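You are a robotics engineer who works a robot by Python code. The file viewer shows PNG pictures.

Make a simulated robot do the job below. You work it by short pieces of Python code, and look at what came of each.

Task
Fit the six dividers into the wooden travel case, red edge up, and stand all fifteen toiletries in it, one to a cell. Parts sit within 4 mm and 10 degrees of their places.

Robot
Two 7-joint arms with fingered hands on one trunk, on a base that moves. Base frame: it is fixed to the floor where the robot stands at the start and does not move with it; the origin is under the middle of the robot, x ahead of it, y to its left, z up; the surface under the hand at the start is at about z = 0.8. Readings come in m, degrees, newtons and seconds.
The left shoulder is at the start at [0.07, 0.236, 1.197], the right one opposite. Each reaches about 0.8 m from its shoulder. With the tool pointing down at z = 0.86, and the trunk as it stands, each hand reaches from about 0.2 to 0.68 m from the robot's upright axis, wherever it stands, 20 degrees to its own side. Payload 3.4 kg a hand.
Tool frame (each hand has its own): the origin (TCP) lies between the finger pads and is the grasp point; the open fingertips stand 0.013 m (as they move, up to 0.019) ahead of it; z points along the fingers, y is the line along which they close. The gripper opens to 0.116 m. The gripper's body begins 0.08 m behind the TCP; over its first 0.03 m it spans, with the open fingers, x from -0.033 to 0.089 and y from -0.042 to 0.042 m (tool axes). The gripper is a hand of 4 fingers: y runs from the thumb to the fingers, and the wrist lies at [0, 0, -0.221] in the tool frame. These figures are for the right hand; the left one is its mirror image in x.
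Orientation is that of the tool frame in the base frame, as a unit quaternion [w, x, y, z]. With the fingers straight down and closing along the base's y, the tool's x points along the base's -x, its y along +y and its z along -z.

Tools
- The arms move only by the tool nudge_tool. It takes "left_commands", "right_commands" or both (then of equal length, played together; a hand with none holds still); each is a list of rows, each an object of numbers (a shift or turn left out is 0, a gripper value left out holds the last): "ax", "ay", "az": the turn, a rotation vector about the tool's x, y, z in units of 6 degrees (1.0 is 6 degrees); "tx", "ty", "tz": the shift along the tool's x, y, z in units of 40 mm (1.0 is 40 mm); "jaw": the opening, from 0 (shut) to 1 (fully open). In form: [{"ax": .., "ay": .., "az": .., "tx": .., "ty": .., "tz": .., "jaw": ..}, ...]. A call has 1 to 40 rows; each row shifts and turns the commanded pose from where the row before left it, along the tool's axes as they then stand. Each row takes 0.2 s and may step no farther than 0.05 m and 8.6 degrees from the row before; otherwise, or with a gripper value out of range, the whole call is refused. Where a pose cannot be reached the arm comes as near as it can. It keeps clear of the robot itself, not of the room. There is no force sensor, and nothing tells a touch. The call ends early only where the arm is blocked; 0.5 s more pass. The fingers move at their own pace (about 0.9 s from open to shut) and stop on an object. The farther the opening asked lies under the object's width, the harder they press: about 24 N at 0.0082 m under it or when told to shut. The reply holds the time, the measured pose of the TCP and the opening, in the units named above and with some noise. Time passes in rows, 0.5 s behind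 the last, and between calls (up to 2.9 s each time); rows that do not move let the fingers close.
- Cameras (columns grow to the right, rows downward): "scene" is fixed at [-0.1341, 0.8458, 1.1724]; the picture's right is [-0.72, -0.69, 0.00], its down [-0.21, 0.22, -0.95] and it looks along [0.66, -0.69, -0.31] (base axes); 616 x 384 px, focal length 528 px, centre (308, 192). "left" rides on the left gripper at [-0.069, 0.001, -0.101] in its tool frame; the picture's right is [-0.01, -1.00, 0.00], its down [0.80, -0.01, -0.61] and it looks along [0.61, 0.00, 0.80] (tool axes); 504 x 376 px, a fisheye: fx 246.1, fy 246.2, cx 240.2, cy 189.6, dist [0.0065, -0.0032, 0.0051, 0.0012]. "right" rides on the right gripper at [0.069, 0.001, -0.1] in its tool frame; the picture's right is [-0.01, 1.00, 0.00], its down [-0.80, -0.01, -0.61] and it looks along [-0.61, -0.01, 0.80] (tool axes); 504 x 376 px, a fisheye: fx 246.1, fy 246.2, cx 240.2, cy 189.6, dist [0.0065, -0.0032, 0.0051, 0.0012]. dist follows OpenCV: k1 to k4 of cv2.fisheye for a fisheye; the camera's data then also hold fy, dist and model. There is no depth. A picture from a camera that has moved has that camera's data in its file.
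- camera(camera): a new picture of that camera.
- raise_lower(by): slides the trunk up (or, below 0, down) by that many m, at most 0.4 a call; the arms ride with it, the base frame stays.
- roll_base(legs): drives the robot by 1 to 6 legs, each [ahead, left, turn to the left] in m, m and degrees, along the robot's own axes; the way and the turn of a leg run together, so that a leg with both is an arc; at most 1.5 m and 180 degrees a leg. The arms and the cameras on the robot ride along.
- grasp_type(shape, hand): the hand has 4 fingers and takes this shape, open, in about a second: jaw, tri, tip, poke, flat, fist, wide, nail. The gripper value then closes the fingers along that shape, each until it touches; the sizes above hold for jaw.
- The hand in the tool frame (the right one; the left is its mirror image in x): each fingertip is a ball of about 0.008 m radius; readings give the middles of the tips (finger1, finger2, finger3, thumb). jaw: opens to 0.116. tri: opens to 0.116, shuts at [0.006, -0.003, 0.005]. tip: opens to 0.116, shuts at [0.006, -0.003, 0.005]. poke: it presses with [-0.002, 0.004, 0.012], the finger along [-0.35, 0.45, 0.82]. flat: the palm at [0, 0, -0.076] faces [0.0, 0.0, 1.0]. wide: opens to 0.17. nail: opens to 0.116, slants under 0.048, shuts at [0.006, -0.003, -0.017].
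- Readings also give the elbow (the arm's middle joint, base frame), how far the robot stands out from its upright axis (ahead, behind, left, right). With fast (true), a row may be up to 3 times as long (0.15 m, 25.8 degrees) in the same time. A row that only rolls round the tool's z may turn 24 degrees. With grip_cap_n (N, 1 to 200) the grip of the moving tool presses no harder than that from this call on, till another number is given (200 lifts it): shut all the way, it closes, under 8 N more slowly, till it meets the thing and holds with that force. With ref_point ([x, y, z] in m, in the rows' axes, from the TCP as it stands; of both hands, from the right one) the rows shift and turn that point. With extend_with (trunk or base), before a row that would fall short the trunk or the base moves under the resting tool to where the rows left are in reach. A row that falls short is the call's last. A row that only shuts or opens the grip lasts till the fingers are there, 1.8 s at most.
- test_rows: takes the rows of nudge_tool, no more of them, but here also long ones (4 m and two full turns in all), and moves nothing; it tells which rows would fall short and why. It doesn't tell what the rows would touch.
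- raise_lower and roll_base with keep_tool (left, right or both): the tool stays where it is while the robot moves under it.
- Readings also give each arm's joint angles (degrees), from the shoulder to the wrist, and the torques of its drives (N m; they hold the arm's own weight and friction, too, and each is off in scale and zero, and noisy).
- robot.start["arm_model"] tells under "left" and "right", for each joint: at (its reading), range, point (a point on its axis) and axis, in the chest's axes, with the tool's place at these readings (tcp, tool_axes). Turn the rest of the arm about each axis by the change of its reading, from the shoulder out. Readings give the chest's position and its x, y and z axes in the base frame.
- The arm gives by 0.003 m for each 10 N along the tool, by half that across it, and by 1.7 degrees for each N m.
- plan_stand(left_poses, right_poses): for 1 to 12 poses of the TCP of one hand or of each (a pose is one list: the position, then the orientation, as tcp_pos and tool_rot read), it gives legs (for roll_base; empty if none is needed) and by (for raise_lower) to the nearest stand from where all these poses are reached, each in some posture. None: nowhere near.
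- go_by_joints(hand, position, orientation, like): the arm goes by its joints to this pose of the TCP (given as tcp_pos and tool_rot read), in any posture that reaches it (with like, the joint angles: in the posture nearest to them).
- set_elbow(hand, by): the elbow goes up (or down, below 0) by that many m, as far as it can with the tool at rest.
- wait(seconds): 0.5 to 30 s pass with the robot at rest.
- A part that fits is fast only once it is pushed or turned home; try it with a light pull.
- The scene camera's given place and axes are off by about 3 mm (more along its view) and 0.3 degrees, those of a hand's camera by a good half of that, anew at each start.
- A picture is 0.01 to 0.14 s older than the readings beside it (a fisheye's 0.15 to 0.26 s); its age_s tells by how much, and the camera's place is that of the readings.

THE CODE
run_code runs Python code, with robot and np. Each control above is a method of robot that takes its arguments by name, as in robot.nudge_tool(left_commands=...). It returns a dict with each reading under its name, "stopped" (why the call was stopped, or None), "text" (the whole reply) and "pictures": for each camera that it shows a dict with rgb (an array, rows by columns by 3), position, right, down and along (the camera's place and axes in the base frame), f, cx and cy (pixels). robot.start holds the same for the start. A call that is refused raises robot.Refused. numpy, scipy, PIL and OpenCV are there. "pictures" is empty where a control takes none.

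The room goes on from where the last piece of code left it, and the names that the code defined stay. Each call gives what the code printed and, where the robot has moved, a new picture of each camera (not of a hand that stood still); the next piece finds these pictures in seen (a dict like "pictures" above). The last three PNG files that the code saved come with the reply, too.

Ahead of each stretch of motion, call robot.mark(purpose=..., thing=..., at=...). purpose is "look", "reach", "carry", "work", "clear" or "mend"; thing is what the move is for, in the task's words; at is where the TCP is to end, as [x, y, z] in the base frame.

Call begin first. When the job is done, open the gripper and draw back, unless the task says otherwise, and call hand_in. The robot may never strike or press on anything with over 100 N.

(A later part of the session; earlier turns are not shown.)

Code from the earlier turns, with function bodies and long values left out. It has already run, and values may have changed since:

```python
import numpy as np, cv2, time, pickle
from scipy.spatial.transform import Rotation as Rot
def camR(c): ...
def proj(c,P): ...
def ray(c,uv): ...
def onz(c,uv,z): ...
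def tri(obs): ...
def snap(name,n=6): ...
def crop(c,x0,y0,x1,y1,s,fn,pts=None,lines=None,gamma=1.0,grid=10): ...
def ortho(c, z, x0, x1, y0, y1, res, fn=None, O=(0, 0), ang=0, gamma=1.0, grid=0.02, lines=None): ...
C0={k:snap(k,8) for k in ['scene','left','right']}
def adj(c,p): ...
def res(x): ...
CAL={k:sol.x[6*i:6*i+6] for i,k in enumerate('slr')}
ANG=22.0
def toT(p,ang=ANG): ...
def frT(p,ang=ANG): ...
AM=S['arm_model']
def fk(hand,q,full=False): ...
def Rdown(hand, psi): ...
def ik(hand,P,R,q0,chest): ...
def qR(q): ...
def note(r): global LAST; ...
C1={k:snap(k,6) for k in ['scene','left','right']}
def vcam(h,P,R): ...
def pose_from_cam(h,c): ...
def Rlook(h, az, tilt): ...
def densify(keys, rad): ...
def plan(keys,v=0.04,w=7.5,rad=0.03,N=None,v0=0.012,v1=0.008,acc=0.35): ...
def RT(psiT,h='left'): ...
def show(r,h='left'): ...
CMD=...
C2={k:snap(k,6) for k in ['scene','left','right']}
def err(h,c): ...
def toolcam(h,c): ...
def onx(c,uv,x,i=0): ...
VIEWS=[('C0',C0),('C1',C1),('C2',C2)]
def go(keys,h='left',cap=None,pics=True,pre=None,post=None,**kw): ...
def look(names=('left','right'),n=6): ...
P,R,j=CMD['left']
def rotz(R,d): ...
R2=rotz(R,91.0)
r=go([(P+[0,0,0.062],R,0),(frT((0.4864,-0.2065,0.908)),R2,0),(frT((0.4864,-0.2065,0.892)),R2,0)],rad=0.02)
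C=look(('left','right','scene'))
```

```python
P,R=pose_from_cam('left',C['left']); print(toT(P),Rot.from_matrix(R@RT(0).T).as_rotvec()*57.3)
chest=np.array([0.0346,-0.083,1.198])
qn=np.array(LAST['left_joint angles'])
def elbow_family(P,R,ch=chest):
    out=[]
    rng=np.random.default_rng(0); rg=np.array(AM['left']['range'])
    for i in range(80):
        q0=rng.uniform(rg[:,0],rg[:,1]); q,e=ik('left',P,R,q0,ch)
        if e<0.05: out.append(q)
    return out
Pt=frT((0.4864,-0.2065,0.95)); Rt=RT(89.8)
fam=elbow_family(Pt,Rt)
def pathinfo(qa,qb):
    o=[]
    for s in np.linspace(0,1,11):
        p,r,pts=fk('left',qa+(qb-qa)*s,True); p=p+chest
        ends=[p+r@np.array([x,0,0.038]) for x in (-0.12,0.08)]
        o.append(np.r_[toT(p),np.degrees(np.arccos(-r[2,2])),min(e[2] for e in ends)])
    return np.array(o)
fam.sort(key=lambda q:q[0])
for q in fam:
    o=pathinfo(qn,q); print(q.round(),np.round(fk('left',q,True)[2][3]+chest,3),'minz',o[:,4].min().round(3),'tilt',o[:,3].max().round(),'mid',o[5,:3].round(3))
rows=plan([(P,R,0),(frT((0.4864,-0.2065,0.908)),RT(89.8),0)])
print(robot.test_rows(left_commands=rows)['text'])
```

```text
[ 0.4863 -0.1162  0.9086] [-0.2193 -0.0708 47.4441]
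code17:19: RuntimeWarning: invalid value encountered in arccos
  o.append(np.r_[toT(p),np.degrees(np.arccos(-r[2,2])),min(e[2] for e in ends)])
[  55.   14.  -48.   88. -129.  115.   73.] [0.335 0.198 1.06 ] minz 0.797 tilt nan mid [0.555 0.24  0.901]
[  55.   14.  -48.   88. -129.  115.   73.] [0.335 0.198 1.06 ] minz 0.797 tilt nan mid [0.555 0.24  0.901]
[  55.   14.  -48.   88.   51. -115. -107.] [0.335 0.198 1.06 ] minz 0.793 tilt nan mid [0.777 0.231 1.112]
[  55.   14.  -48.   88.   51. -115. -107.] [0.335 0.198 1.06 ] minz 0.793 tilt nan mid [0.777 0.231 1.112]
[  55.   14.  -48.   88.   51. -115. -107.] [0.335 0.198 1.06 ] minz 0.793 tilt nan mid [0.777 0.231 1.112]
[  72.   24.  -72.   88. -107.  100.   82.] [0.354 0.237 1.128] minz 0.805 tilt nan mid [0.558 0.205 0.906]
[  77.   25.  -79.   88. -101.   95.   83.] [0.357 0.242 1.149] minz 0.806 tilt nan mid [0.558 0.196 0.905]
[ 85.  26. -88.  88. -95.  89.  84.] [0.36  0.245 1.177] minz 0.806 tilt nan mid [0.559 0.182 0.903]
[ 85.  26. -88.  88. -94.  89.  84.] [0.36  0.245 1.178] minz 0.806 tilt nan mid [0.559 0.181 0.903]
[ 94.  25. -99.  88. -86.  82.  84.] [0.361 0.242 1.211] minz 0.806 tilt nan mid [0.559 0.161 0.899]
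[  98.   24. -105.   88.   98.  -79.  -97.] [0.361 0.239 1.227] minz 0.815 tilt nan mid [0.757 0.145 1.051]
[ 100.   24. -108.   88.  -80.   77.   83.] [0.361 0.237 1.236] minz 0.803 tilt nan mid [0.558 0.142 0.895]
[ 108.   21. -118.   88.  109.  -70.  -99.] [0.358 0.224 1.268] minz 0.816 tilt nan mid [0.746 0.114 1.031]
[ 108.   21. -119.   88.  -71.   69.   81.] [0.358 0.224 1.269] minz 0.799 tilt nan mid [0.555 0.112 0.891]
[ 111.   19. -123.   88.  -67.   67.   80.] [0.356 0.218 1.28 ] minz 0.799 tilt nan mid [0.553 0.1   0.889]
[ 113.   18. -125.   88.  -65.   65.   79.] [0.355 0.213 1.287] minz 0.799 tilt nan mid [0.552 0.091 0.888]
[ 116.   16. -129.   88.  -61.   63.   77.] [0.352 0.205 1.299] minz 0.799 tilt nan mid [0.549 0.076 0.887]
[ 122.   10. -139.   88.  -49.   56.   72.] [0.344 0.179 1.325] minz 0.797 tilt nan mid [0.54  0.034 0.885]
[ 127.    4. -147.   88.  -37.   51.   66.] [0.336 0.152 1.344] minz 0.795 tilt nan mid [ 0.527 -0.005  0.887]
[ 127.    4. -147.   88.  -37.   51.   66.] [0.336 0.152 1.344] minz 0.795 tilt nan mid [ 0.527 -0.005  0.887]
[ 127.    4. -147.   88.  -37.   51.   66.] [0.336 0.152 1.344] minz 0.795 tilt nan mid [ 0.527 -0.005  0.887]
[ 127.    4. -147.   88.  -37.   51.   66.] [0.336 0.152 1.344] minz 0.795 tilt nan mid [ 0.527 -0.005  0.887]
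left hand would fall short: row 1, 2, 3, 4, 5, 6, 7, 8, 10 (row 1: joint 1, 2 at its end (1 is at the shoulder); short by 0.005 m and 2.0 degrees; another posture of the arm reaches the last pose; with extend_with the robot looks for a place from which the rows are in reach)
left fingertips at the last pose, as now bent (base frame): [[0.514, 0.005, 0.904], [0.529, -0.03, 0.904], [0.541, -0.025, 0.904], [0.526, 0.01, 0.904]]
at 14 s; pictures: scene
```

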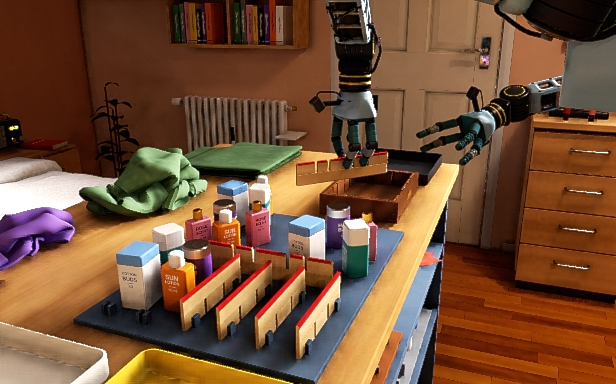

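```python
def pathinfo(qa,qb):
    o=[]
    for s in np.linspace(0,1,21):
        p,r,pts=fk('left',qa+(qb-qa)*s,True); p=p+chest
        ends=[p+r@np.array([x,0,0.038]) for x in (-0.12,0.08)]
        o.append(np.r_[toT(p),np.degrees(np.arccos(np.clip(-r[2,2],-1,1))),min(e[2] for e in ends)])
    return np.array(o)
Pl=frT((0.49,-0.07,1.04))
ql,e=ik('left',Pl,R,qn,chest); print(ql.round(),e)
rows=plan([(P,R,0),(Pl,R,0)])
print(robot.test_rows(left_commands=rows)['text'])
Pt=frT((0.4864,-0.2065,1.02))
fam=[q for q in elbow_family(Pt,Rt) if q[5]>0]; fam.sort(key=lambda q:q[0])
for q in fam:
    o=pathinfo(ql,q); a,b=o[0,:3],o[-1,:3]; t=np.clip((o[:,:3]-a)@(b-a)/((b-a)@(b-a)),0,1); dev=np.linalg.norm(o[:,:3]-a-t[:,None]*(b-a),axis=1).max()
    print(q.round(),np.round(fk('left',q,True)[2][3]+chest,3),'minz',o[:,4].min().round(3),'tcp minz',o[:,2].min().round(3),'tilt',o[:,3].max().round(),'dev',dev.round(3),'mid',o[10,:3].round(3))
```

```text
[-50. 134.  53. 108. -66.  77.  30.] 7.341029557062691e-05
every row is in reach
left fingertips at the last pose, as now bent (base frame): [[0.48, 0.138, 1.036], [0.467, 0.103, 1.036], [0.479, 0.098, 1.036], [0.492, 0.134, 1.036]]
[  70.   18.  -56.   87. -112.  115.   80.] [0.359 0.214 1.123] minz 0.875 tcp minz 0.936 tilt 21.0 dev 0.259 mid [0.55  0.154 0.973]
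[  70.   18.  -56.   87. -112.  115.   80.] [0.359 0.214 1.123] minz 0.875 tcp minz 0.936 tilt 21.0 dev 0.259 mid [0.55  0.154 0.973]
[ 81.  23. -71.  87. -99. 105.  83.] [0.362 0.235 1.167] minz 0.883 tcp minz 0.952 tilt 25.0 dev 0.242 mid [0.551 0.13  0.98 ]
[ 85.  24. -76.  87. -95. 102.  83.] [0.362 0.239 1.182] minz 0.884 tcp minz 0.956 tilt 27.0 dev 0.238 mid [0.551 0.121 0.981]
[ 91.  25. -84.  87. -89.  96.  84.] [0.361 0.243 1.207] minz 0.887 tcp minz 0.963 tilt 30.0 dev 0.231 mid [0.551 0.107 0.983]
[ 92.  26. -85.  87. -89.  96.  84.] [0.361 0.243 1.209] minz 0.887 tcp minz 0.963 tilt 30.0 dev 0.23 mid [0.551 0.106 0.983]
[100.  25. -96.  87. -81.  89.  83.] [0.357 0.243 1.242] minz 0.889 tcp minz 0.972 tilt 34.0 dev 0.22 mid [0.551 0.083 0.985]
[ 115.   22. -116.   87.  -65.   76.   79.] [0.346 0.227 1.301] minz 0.891 tcp minz 0.985 tilt 43.0 dev 0.203 mid [0.545 0.033 0.989]
[ 116.   21. -117.   87.  -64.   76.   79.] [0.345 0.226 1.304] minz 0.891 tcp minz 0.986 tilt 44.0 dev 0.202 mid [0.544 0.03  0.989]
[ 118.   20. -120.   87.  -61.   74.   78.] [0.342 0.222 1.312] minz 0.892 tcp minz 0.988 tilt 45.0 dev 0.199 mid [0.542 0.021 0.99 ]
[ 122.   18. -125.   87.  -57.   71.   76.] [0.338 0.213 1.326] minz 0.893 tcp minz 0.991 tilt 48.0 dev 0.193 mid [0.539 0.005 0.992]
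[ 129.   12. -135.   87.  -45.   65.   70.] [0.326 0.189 1.353] minz 0.895 tcp minz 0.999 tilt 55.0 dev 0.181 mid [ 0.527 -0.034  0.999]
[ 136.    3. -147.   87.  -29.   58.   61.] [0.309 0.152 1.379] minz 0.899 tcp minz 0.99 tilt 65.0 dev 0.166 mid [ 0.503 -0.083  1.011]
[ 136.    3. -147.   87.  -29.   58.   61.] [0.309 0.152 1.379] minz 0.899 tcp minz 0.99 tilt 65.0 dev 0.166 mid [ 0.503 -0.083  1.011]
[ 136.    3. -147.   87.  -29.   58.   61.] [0.309 0.152 1.379] minz 0.899 tcp minz 0.99 tilt 65.0 dev 0.166 mid [ 0.503 -0.083  1.011]
at 14 s; pictures: scene
```

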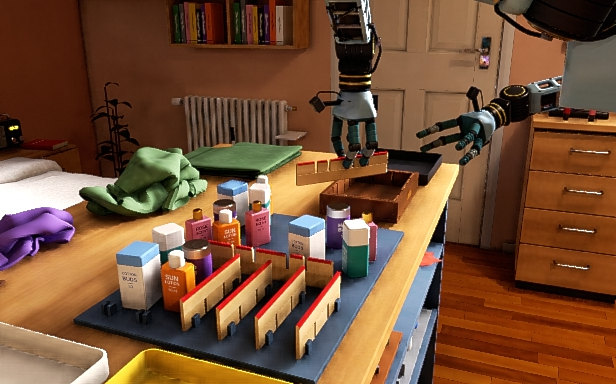

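```python
def track(q,keys,n=25):
    s,Pp,sl,J=densify(keys,0.03); idx=np.linspace(0,len(s)-1,n).astype(int); out=[]
    for i in idx:
        q,e=ik('left',Pp[i],sl(s[i]).as_matrix(),q,chest); out.append(np.r_[q,e])
    return np.array(out)
res_=[]
for p1 in [(0.46,-0.06,1.0),(0.44,-0.02,1.0),(0.42,0.02,1.0),(0.41,0.05,0.99),(0.39,0.085,0.98),(0.38,0.0,1.0),(0.36,0.03,0.98)]:
    P1=frT(p1); R1=RT(65); q1=track(qn,[(P,R,0),(P1,R1,0)],10)[-1]; print(p1,q1.round(1)); q1=q1[:7]
    for p2 in [(0.4864,-0.2065,0.96),(0.47,-0.1,0.97),(0.45,-0.03,0.98),(0.43,0.02,0.98),(0.41,0.05,0.98)]:
        P2=frT(p2)
        for seed in [(20,50,-20,110,-120,110,50),(50,40,-50,110,-110,100,60),(80,35,-80,100,-95,90,70)]:
            q2,e=ik('left',P2,RT(80),seed,chest)
            if e>0.1 or q2[1]>88: continue
            o=pathinfo(q1,q2); Ln=np.linalg.norm(np.diff(o[:,:3],axis=0),axis=1).sum()+np.linalg.norm(P1-P)+np.linalg.norm(P2-frT((0.4864,-0.2065,0.9)))
            res_.append((Ln,p1,p2,q2.round(),o[:,4].min(),o[:,3].max(),min(p1[2],p2[2])-o[:,2].min(),o[10,:3]))
res_.sort(key=lambda x:x[0])
k=0
for x in res_:
    if x[4]>0.915 and x[6]<0.04:
        print(round(x[0],3),x[1],x[2],x[3],'minz',round(x[4],3),'tilt',round(x[5]),'sink',round(x[6],3),x[7].round(3)); k+=1
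        if k>14: break
```

```text
(0.46, -0.06, 1.0) [-48.  132.6  46.  117.4 -69.3  69.4  52.4   0. ]
(0.44, -0.02, 1.0) [-42.1 122.7  41.6 125.9 -73.1  72.2  52.4   0. ]
(0.42, 0.02, 1.0) [-35.4 110.2  36.7 133.4 -78.1  78.5  51.2   0. ]
(0.41, 0.05, 0.99) [-32.4  98.1  33.6 137.4 -84.6  85.6  48.6   0. ]
(0.39, 0.085, 0.98) [-35.2  79.7  37.9 142.9 -93.1  98.1  43.5   0. ]
(0.38, 0.0, 1.0) [-35.  114.2  38.2 140.3 -76.5  75.4  60.1   0. ]
(0.36, 0.03, 0.98) [-14.7 124.2  11.1 144.  -71.8  61.2  53.5   9.1]
0.518 (0.41, 0.05, 0.99) (0.43, 0.02, 0.98) [ 80.  76. -79. 131. -91.  93.  67.] minz 0.929 tilt 5 sink 0.003 [0.421 0.056 0.98 ]
0.523 (0.41, 0.05, 0.99) (0.41, 0.05, 0.98) [ 47.  84. -46. 137. -92.  94.  64.] minz 0.941 tilt 1 sink 0.0 [0.413 0.07  0.985]
0.524 (0.41, 0.05, 0.99) (0.41, 0.05, 0.98) [ 80.  85. -79. 137. -90.  91.  64.] minz 0.938 tilt 2 sink 0.0 [0.412 0.069 0.984]
0.53 (0.41, 0.05, 0.99) (0.43, 0.02, 0.98) [ 45.  71. -42. 131. -97. 103.  66.] minz 0.934 tilt 3 sink 0.003 [0.424 0.068 0.981]
0.546 (0.42, 0.02, 1.0) (0.45, -0.03, 0.98) [ 80.  64. -79. 123. -92.  94.  71.] minz 0.917 tilt 10 sink 0.006 [0.447 0.057 0.982]
0.548 (0.41, 0.05, 0.99) (0.45, -0.03, 0.98) [  50.   55.  -45.  123. -103.  110.   68.] minz 0.919 tilt 6 sink 0.012 [0.438 0.063 0.972]
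0.55 (0.41, 0.05, 0.99) (0.43, 0.02, 0.98) [  28.   59.  -22.  131. -105.  115.   64.] minz 0.934 tilt 2 sink 0.006 [0.426 0.079 0.979]
0.55 (0.41, 0.05, 0.99) (0.41, 0.05, 0.98) [  13.   62.   -6.  137. -103.  115.   61.] minz 0.94 tilt 1 sink 0.002 [0.414 0.083 0.983]
0.552 (0.42, 0.02, 1.0) (0.43, 0.02, 0.98) [ 80.  76. -79. 131. -91.  93.  67.] minz 0.931 tilt 6 sink 0.002 [0.435 0.074 0.989]
0.557 (0.42, 0.02, 1.0) (0.43, 0.02, 0.98) [ 45.  71. -42. 131. -97. 103.  66.] minz 0.936 tilt 2 sink 0.002 [0.436 0.08  0.99 ]
0.557 (0.41, 0.05, 0.99) (0.45, -0.03, 0.98) [  44.   51.  -37.  123. -107.  115.   67.] minz 0.918 tilt 5 sink 0.014 [0.44  0.069 0.971]
0.559 (0.39, 0.085, 0.98) (0.43, 0.02, 0.98) [ 45.  71. -42. 131. -97. 103.  66.] minz 0.929 tilt 4 sink 0.005 [0.408 0.054 0.975]
0.559 (0.36, 0.03, 0.98) (0.41, 0.05, 0.98) [  13.   62.   -6.  137. -103.  115.   61.] minz 0.942 tilt 2 sink 0.0 [0.401 0.062 0.988]
0.559 (0.42, 0.02, 1.0) (0.41, 0.05, 0.98) [ 47.  84. -46. 137. -92.  94.  64.] minz 0.942 tilt 2 sink 0.0 [0.425 0.08  0.994]
0.56 (0.39, 0.085, 0.98) (0.41, 0.05, 0.98) [ 47.  84. -46. 137. -92.  94.  64.] minz 0.937 tilt 2 sink 0.001 [0.397 0.055 0.979]
at 14 s; pictures: none, as the robot has not moved
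```

```python
def go(keys,h='left',cap=None,pre=None,post=None,test=True,**kw):
    ks=[tuple(CMD[h])]+[tuple(k) for k in keys]
    rows=(pre or [])+(plan(ks,**kw) if keys else [])+(post or [])
    args={h+'_commands':rows}
    if test:
        t=robot.test_rows(**args)['text']
        if 'every row is in reach' not in t: raise RuntimeError(t)
    if cap is not None: args['grip_cap_n']=cap
    r=note(robot.nudge_tool(**args)); CMD[h]=list(ks[-1])
    for p in (post or []):
        if 'jaw' in p: CMD[h][2]=p['jaw']
    show(r,h); print(' rows',len(rows),'tcp-cmd',np.round(toT(np.array(r[h+'_tcp_pos'])-CMD[h][0])*1000,1),'chest z',r['chest position'][2])
    if r['stopped'] or 'short' in r['text']: print(r['text']); raise RuntimeError('stopped')
    return r
CMD['left']=[P,RT(47.5),0.0]
robot.mark(purpose='mend',thing='arm posture while holding the first long divider',at=frT((0.45,-0.02,0.985)).tolist())
r=go([(frT((0.475,-0.09,0.975)),RT(52),0),(frT((0.425,0.025,1.005)),RT(65),0)],rad=0.05)
q1=np.array(r['left_joint angles'])
for p2 in [(0.45,-0.03,0.99),(0.44,-0.01,0.99),(0.46,-0.06,0.99)]:
  for seed in [(45,55,-40,124,-100,107,68),(65,58,-60,124,-95,100,68)]:
    q2,e=ik('left',frT(p2),RT(80),seed,chest); o=pathinfo(q1,q2)
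    print(p2,q2.round(),round(e,2),'minz',o[:,4].min().round(3),'tcp minz',o[:,2].min().round(3),'tilt',o[:,3].max().round(),o[10,:3].round(3))
```

```text
left t 16.1 stopped None T [ 423.8   24.5 1004.1] open 0.0001 q [-35.0, 109.3, 38.0, 133.2, -77.6, 80.2, 50.4] elbow [0.1774, 0.4086, 1.2701]
 rows 9 tcp-cmd [-1.2 -0.5 -0.9] chest z 1.1968
(0.45, -0.03, 0.99) [  49.   54.  -42.  123. -103.  113.   69.] 0.0 minz 0.93 tcp minz 0.978 tilt 6.0 [0.451 0.078 0.989]
(0.45, -0.03, 0.99) [ 65.  61. -60. 123. -96. 103.  70.] 0.0 minz 0.929 tcp minz 0.981 tilt 8.0 [0.449 0.067 0.99 ]
(0.44, -0.01, 0.99) [  46.   59.  -39.  127. -101.  111.   68.] 0.0 minz 0.937 tcp minz 0.982 tilt 4.0 [0.444 0.079 0.992]
(0.44, -0.01, 0.99) [ 64.  66. -59. 127. -94. 101.  70.] 0.0 minz 0.935 tcp minz 0.984 tilt 6.0 [0.443 0.07  0.993]
(0.46, -0.06, 0.99) [  53.   47.  -45.  118. -106.  114.   69.] 0.0 minz 0.919 tcp minz 0.971 tilt 8.0 [0.461 0.075 0.982]
(0.46, -0.06, 0.99) [ 67.  54. -62. 118. -98. 104.  72.] 0.0 minz 0.919 tcp minz 0.976 tilt 11.0 [0.458 0.061 0.985]
at 16 s; pictures: scene, left
```

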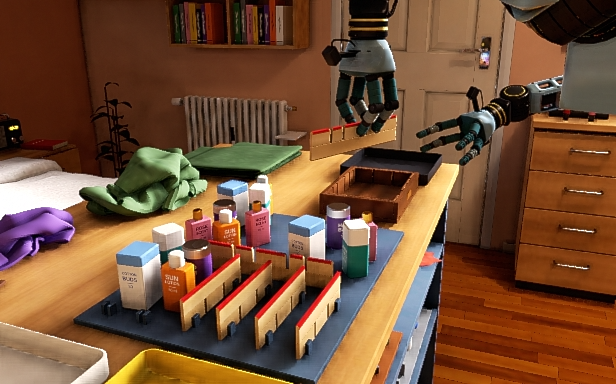

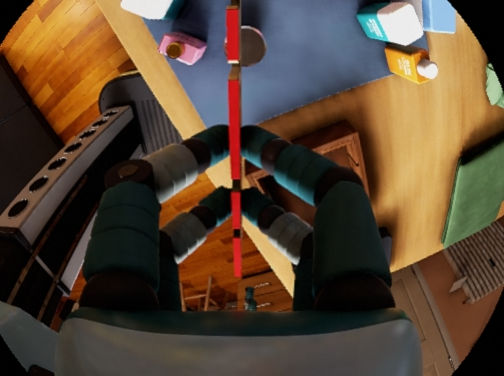

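```python
Cx=look(('left','right','scene'))
def Rq(R):
    q=Rot.from_matrix(R).as_quat(); return [float(q[3]),float(q[0]),float(q[1]),float(q[2])]
P2=frT((0.45,-0.03,0.99)); R2=RT(80)
r=note(robot.go_by_joints(hand='left',position=P2.tolist(),orientation=Rq(R2),like=[51,55,-44,123,-102,111,69]))
CMD['left']=[P2,R2,0.0]
show(r); print(r['text'])
rows=plan([tuple(CMD['left']),(frT((0.4864,-0.2065,0.92)),RT(89.8),0),(frT((0.4864,-0.2065,0.892)),RT(89.8),0)])
print(robot.test_rows(left_commands=rows)['text'])
```

```text
C6 left cam-cmd [-0.19 -1.56 -0.95] [-0.12 -0.15 -0.43]
C6 right cam-cmd [-0.32  0.37  0.11] [ 0.22 -0.32  0.08]
Traceback (most recent call last):
  File "code21", line 6, in <module>
    r=note(robot.go_by_joints(hand='left',position=P2.tolist(),orientation=Rq(R2),like=[51,55,-44,123,-102,111,69]))
           ~~~~~~~~~~~~~~~~~~^^^^^^^^^^^^^^^^^^^^^^^^^^^^^^^^^^^^^^^^^^^^^^^^^^^^^^^^^^^^^^^^^^^^^^^^^^^^^^^^^^^^^^
Refused: it found no way there; nothing moved
at 16 s; pictures: scene
```

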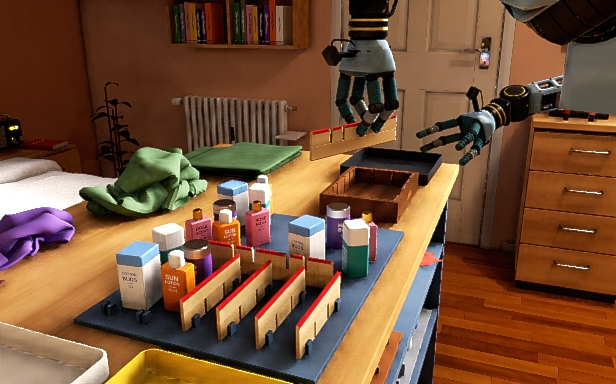

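```python
q1=np.array(LAST['left_joint angles']); done=False
for p2,seed in [((0.45,-0.03,0.99),(70,62,-66,123,-94,100,70)),((0.44,-0.005,0.99),(55,62,-50,127,-97,105,68)),((0.44,-0.005,0.99),(80,70,-78,127,-90,95,68)),((0.43,0.025,0.98),(50,70,-48,131,-95,100,66)),((0.43,0.025,0.98),(80,76,-79,131,-91,93,67))]:
    P2=frT(p2); R2=RT(80); q2,e=ik('left',P2,R2,seed,chest); o=pathinfo(q1,q2)
    print(p2,q2.round(),round(e,2),'minz',o[:,4].min().round(3))
    if o[:,4].min()<0.92: continue
    try:
        r=note(robot.go_by_joints(hand='left',position=P2.tolist(),orientation=Rq(R2),like=[float(x) for x in q2]))
        done=True; CMD['left']=[P2,R2,0.0]; show(r); print(r['text']); break
    except robot.Refused as ex: print('refused',ex)
```

```text
(0.45, -0.03, 0.99) [ 70.  62. -66. 123. -94. 100.  71.] 0.0 minz 0.928
refused it found no way there; nothing moved
(0.44, -0.005, 0.99) [ 55.  65. -49. 127. -96. 105.  68.] 0.0 minz 0.938
refused it found no way there; nothing moved
(0.44, -0.005, 0.99) [ 81.  70. -77. 127. -90.  95.  69.] 0.0 minz 0.933
refused it found no way there; nothing moved
(0.43, 0.025, 0.98) [ 50.  74. -47. 132. -95. 100.  66.] 0.0 minz 0.938
refused it found no way there; nothing moved
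(0.43, 0.025, 0.98) [ 80.  78. -79. 132. -91.  92.  66.] 0.0 minz 0.933
refused it found no way there; nothing moved
at 16 s; pictures: scene
```

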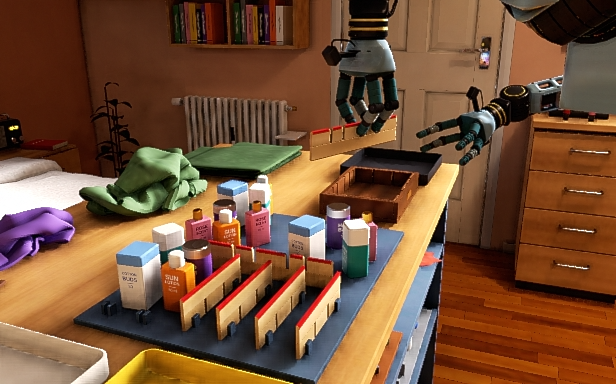

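```python
q1=np.array(LAST['left_joint angles'])
for p in [(0.41,0.085,0.985),(0.41,0.10,0.98),(0.42,0.11,0.98),(0.42,0.13,0.98)]:
    print(p,track(q1,[tuple(CMD['left']),(frT(p),RT(70),0)],10)[-1].round(1))
robot.mark(purpose='mend',thing='arm posture while holding the first long divider',at=frT((0.41,0.10,0.98)).tolist())
r=go([(frT((0.41,0.10,0.98)),RT(70),0)])
```

```text
(0.41, 0.085, 0.985) [-32.1  83.5  35.3 138.5 -91.2  96.2  46.8   0. ]
(0.41, 0.1, 0.98) [-33.6  77.9  37.3 138.6 -94.2  99.6  43.2   0. ]
(0.42, 0.11, 0.98) [-33.8  76.8  38.1 136.4 -94.9 100.4  40.2   0. ]
(0.42, 0.13, 0.98) [-35.3  71.2  41.8 136.1 -97.1 104.4  35.4   0. ]
left t 18.0 stopped None T [411.   99.2 978.8] open 0.0001 q [-30.2, 77.7, 34.5, 139.3, -94.4, 100.4, 44.0] elbow [0.0985, 0.4255, 1.1447]
 rows 6 tcp-cmd [ 1.  -0.8 -1.2] chest z 1.1968
at 18 s; pictures: scene, left
```

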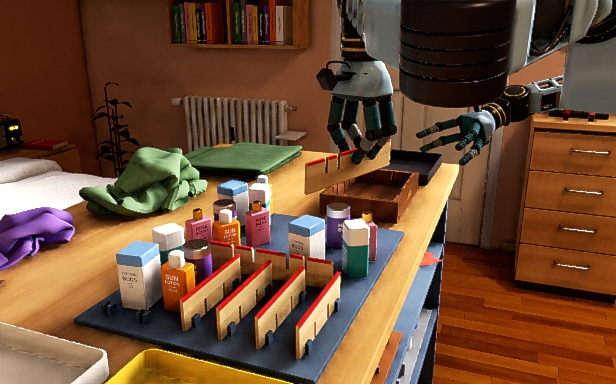

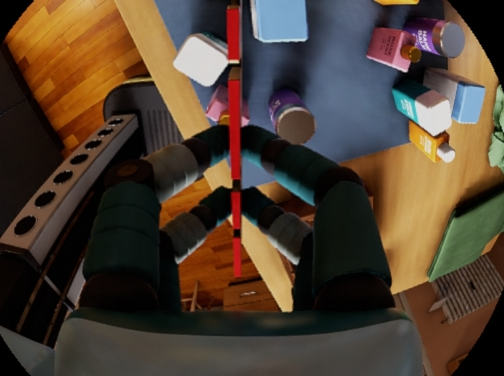

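```python
Cx=look(('left','right','scene'))
r=note(robot.set_elbow(hand='left',by=-0.07)); show(r); print(r['text'])
q1=np.array(r['left_joint angles'])
keys=[tuple(CMD['left']),(frT((0.45,-0.03,0.945)),RT(80),0),(frT((0.4864,-0.2065,0.915)),RT(89.8),0),(frT((0.4864,-0.2065,0.892)),RT(89.8),0)]
tr=track(q1,keys,16)
for q in tr: print(q.round(1),(fk('left',q[:7],True)[2][3]+chest).round(3))
print(robot.test_rows(left_commands=plan(keys))['text'])
```

```text
C7 left cam-cmd [-0.36 -0.07 -0.89] [ 0.05 -0.09 -0.29]
C7 right cam-cmd [-0.18  0.18 -0.01] [ 0.21 -0.31  0.06]
left t 19.2 stopped None T [410.9  99.4 978.5] open 0.0001 q [-10.3, 64.3, 19.0, 139.4, -102.0, 113.6, 42.0] elbow [0.1091, 0.4041, 1.0821]
time_s: 19.2
left_tcp_pos: [0.3437, 0.2461, 0.9785]
left_tool_rot: [-0.001, 0.718, -0.696, 0.0]
left_opening: 0.0001
left_shape: jaw
left_fingertips: [[-0.0191, 0.0077, 0.0043], [0.0194, 0.0072, 0.0035], [0.0195, -0.0057, 0.0039], [-0.0188, -0.0055, 0.0036]]
left_joint angles: [-10.3, 64.3, 19.0, 139.4, -102.0, 113.6, 42.0]
left_joint torques: [6.67, 7.47, 2.78, 1.47, -0.14, 0.09, -0.05]
left_elbow: [0.1091, 0.4041, 1.0821]
right_tcp_pos: [0.4498, -0.1815, 0.8955]
right_tool_rot: [-0.322, 0.677, 0.476, 0.459]
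right_opening: 0.1157
right_shape: jaw
right_fingertips: [[0.0192, 0.0658, 0.0046], [-0.0185, 0.0664, 0.0048], [-0.0188, -0.0666, 0.0046], [0.0187, -0.066, 0.0052]]
right_joint angles: [12.0, 64.6, -44.6, 115.7, 122.7, -26.6, 11.8]
right_joint torques: [8.3, 4.6, 5.34, 2.82, 0.17, 0.25, -0.07]
right_elbow: [0.1523, -0.5581, 1.0675]
trunk travel left (down, up): [-0.704, 0.236]
robot x, y, heading: [0.0319, -0.0829, 0.1]
stands out: [0.495, 0.263, 0.563, 0.549]
chest position: [0.0335, -0.0817, 1.197]
chest axes: [[1.0, 0.0015, -0.0015], [-0.0015, 1.0, -0.0002], [0.0015, 0.0002, 1.0]]
[ -10.8   64.    19.7  138.6 -102.1  113.8   41.1    0. ] [0.108 0.401 1.085]
[   2.3   63.6    4.3  136.5 -104.2  113.4   47.1    0. ] [0.136 0.397 1.081]
[  13.5   59.4   -8.3  133.8 -107.8  115.    51.8    0. ] [0.163 0.385 1.067]
[  22.3   56.1  -18.6  130.6 -110.4  115.    56.2    0. ] [0.188 0.373 1.061]
[  28.9   52.   -26.6  126.8 -113.   115.    59.9    0. ] [0.211 0.359 1.055]
[  34.1   47.4  -32.7  122.7 -115.6  115.    63.2    0. ] [0.232 0.342 1.05 ]
[  39.2   41.1  -38.5  117.1 -118.8  115.    66.3    0. ] [0.257 0.318 1.045]
[  42.9   34.4  -42.4  110.7 -122.3  115.    68.6    0. ] [0.279 0.29  1.04 ]
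[  46.1   28.   -45.6  103.6 -125.4  114.1   70.4    0. ] [0.297 0.262 1.04 ]
[  49.3   21.7  -48.2   95.6 -128.1  112.5   71.7    0. ] [0.313 0.233 1.043]
[  51.4   16.6  -50.    88.4 -130.2  110.4   72.6    0. ] [0.324 0.209 1.046]
[  51.7   15.8  -50.5   87.  -130.6  109.7   72.4    0. ] [0.325 0.205 1.047]
[  51.6   15.5  -50.8   86.2 -131.   109.    72.2    0. ] [0.325 0.203 1.046]
[  51.3   15.5  -51.1   85.9 -131.2  108.4   72.     0. ] [0.324 0.203 1.045]
[  50.9   15.5  -51.3   85.6 -131.5  107.8   71.9    0. ] [0.323 0.203 1.043]
[  50.6   15.5  -51.5   85.3 -131.8  107.2   71.7    0. ] [0.322 0.203 1.042]
every row is in reach
left fingertips at the last pose, as now bent (base frame): [[0.514, 0.005, 0.888], [0.529, -0.03, 0.888], [0.541, -0.025, 0.888], [0.526, 0.01, 0.888]]
at 19 s; pictures: scene
```

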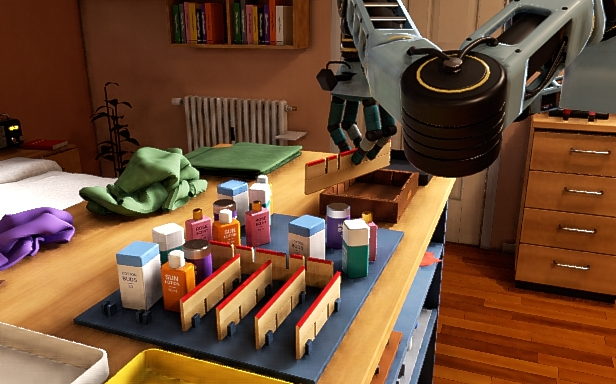

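```python
robot.mark(purpose='carry',thing='first long divider',at=frT((0.4864,-0.2065,0.843)).tolist())
r=go([(frT((0.45,-0.03,0.96)),RT(80),0),(frT((0.4864,-0.2065,0.925)),RT(89.6),0),(frT((0.4864,-0.2065,0.892)),RT(89.6),0)],rad=0.03)
C=look(('left','right','scene'))
crop(C['left'],60,0,420,300,4,'a.png',gamma=0.6)
crop(C['right'],120,0,350,170,7,'b.png',gamma=0.7)
```

```text
left t 22.5 stopped None T [ 485.2 -209.7  891.7] open 0.0 q [64.9, 22.2, -71.2, 85.8, -114.0, 96.2, 79.6] elbow [0.3422, 0.233, 1.0937]
 rows 13 tcp-cmd [-1.2 -3.2 -0.3] chest z 1.1963
C8 left cam-cmd [-0.02 -4.04  0.97] [-0.05 -0.04 -0.36]
C8 right cam-cmd [ 0.06  0.43 -0.19] [ 0.22 -0.32  0.05]
at 22 s; pictures: scene, left, a.png, b.png
```

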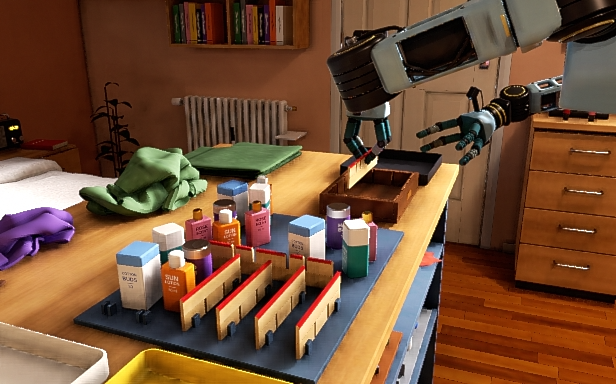

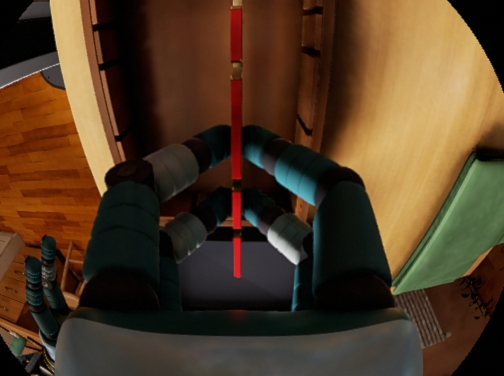

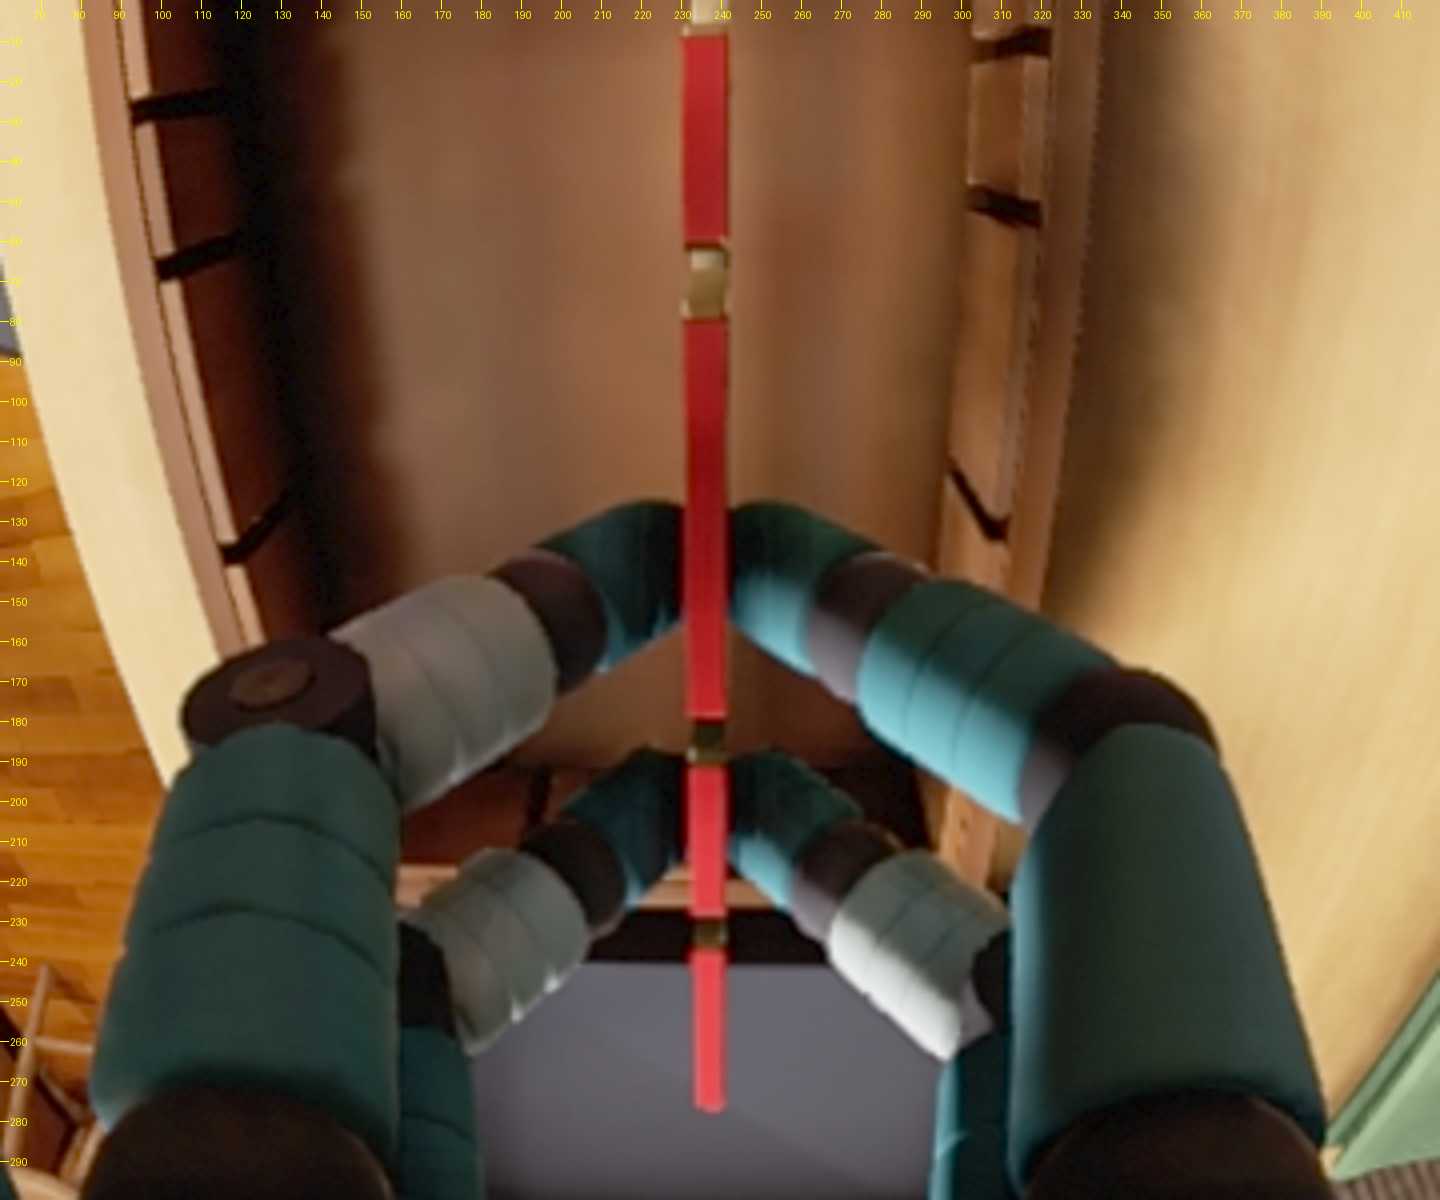

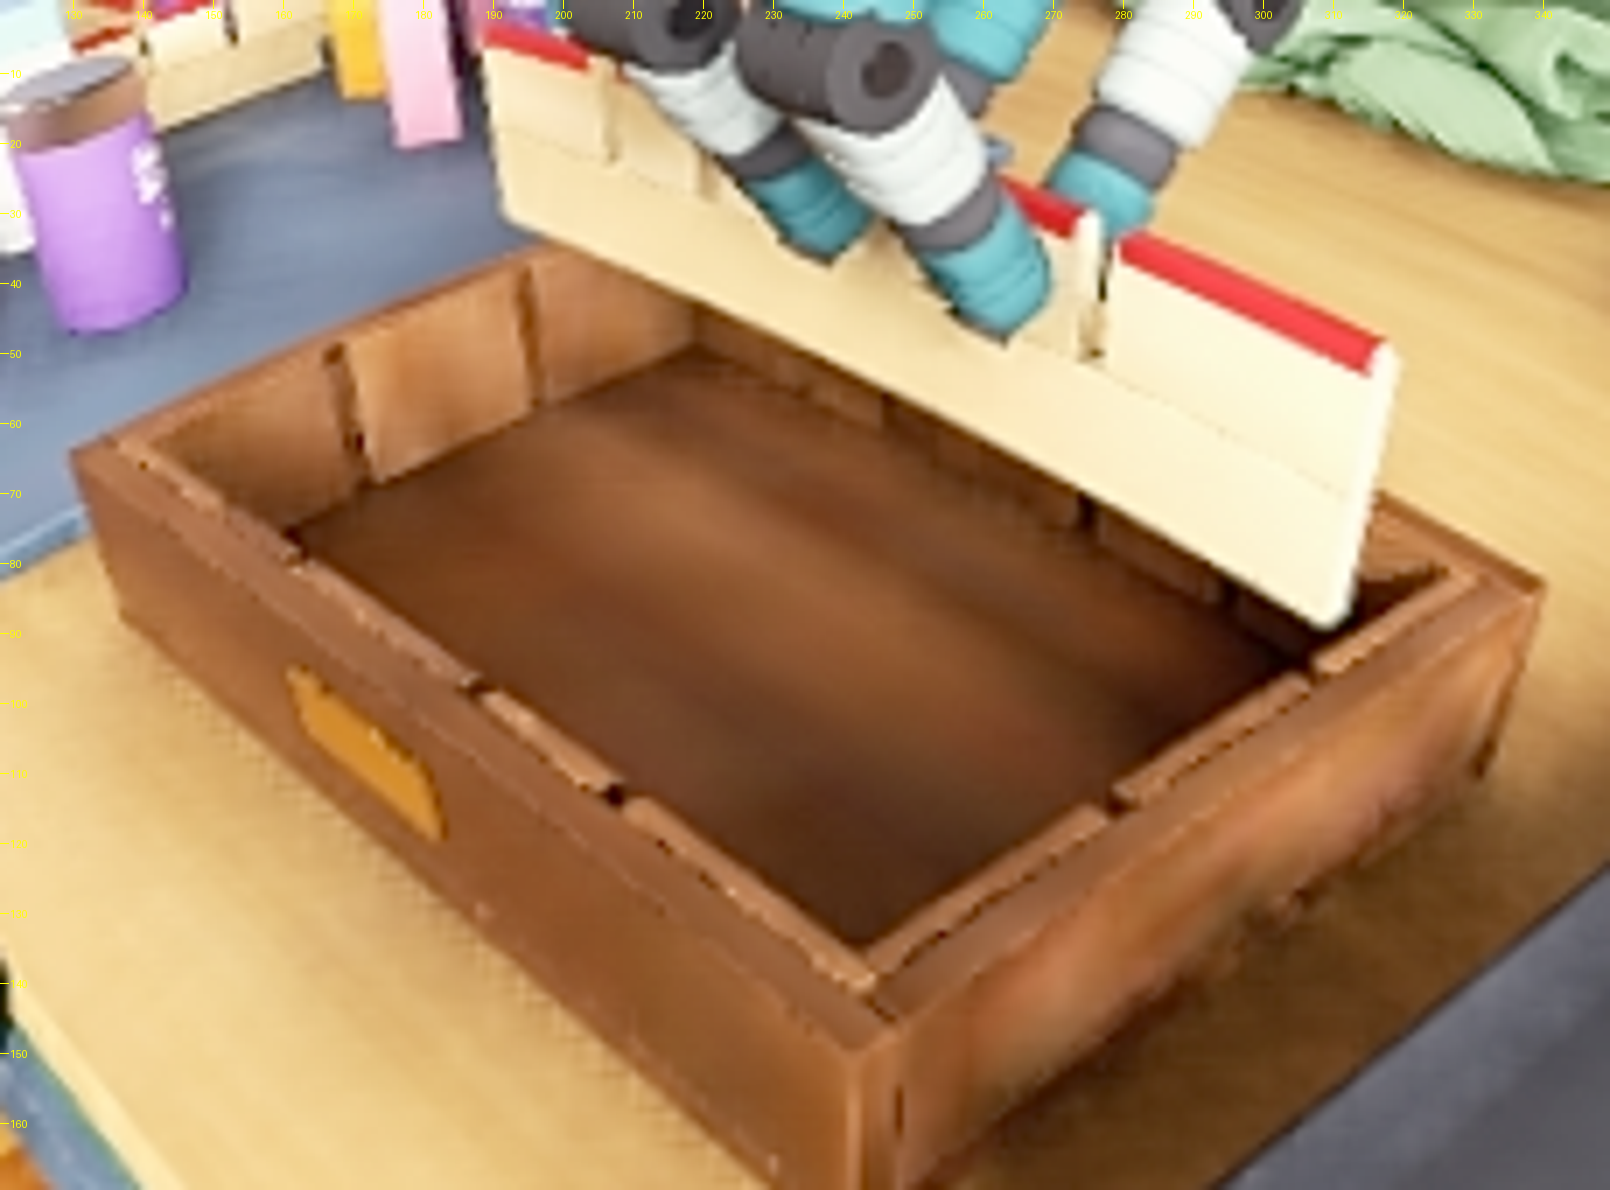

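```python
V=dict(VIEWS)
CP=dict(cu=.4637,cv=-.1865,yaw=.65,zt=.845,Ua=.078,Va=.1085,Ub=.070,Vb=.1005,Uc=.066,Vc=.0965,zl=.844,zf=.808,zb=.80,g1=.0605,g2=.0335,g3=-.0205,g4=-.0535,h=.0227,w=.005)
def c2b(p,cp=None):
    cp=cp or CP; p=np.asarray(p,float); a=np.radians(ANG+cp['yaw']); o=frT((cp['cu'],cp['cv'],0))
    return np.stack([o[0]+np.cos(a)*p[...,0]-np.sin(a)*p[...,1],o[1]+np.sin(a)*p[...,0]+np.cos(a)*p[...,1],p[...,2]],-1)
def b2c(p,cp=None):
    cp=cp or CP; p=np.asarray(p,float); a=np.radians(ANG+cp['yaw']); o=frT((cp['cu'],cp['cv'],0)); x=p[...,0]-o[0]; y=p[...,1]-o[1]
    return np.stack([np.cos(a)*x+np.sin(a)*y,-np.sin(a)*x+np.cos(a)*y,p[...,2]],-1)
def case_edges(cp):
    E={}
    def rect(n,U,Vv,z):
        E[n+'F']=((U,-Vv,z),(U,Vv,z)); E[n+'N']=((-U,-Vv,z),(-U,Vv,z)); E[n+'L']=((-U,Vv,z),(U,Vv,z)); E[n+'R']=((-U,-Vv,z),(U,-Vv,z))
    rect('a',cp['Ua'],cp['Va'],cp['zt']); rect('b',cp['Ub'],cp['Vb'],cp['zt']); rect('c',cp['Uc'],cp['Vc'],cp['zl']); rect('f',cp['Uc'],cp['Vc'],cp['zf']); rect('z',cp['Ua'],cp['Va'],cp['zb'])
    for s,nm in [(1,'F'),(-1,'N')]:
        for i in range(1,5):
            for k,d in [('p',1),('m',-1),('c',0)]:
                y=cp['g%d'%i]+d*cp['w']/2; E['g%s%d%s'%(nm,i,k)]=((s*cp['Uc'],y,cp['zf']),(s*cp['Uc'],y,cp['zl']))
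    for s,nm in [(1,'L'),(-1,'R')]:
        for i,q in [(1,1),(2,-1)]:
            for k,d in [('p',1),('m',-1),('c',0)]:
                x=q*cp['h']+d*cp['w']/2; E['g%s%d%s'%(nm,i,k)]=((x,s*cp['Vc'],cp['zf']),(x,s*cp['Vc'],cp['zl']))
    for n,(sx,sy) in dict(FL=(1,1),FR=(1,-1),NL=(-1,1),NR=(-1,-1)).items():
        E['v'+n]=((sx*cp['Ua'],sy*cp['Va'],cp['zb']),(sx*cp['Ua'],sy*cp['Va'],cp['zt']))
    return {k:c2b(np.array(v),cp) for k,v in E.items()}
def cam(v,h): return adj(V[v][h],CAL[h[0]])
def caselines(cp=None): return [e for k,e in case_edges(cp or CP).items() if k[-1]!='c']
ortho(cam('C5','left'),0.845,0.40,0.56,-0.31,-0.06,0.00015,'a.png',O=(0,0),ang=ANG,gamma=0.6,grid=0.01)
ortho(cam('C8','left'),0.845,0.37,0.56,-0.31,-0.10,0.00015,'b.png',O=(0,0),ang=ANG,gamma=0.55,grid=0.01)
crop(cam('C3','right'),120,15,350,185,7,'c.png',gamma=0.65,lines=caselines())
```

```text
at 22 s; pictures: a.png, b.png, c.png
```

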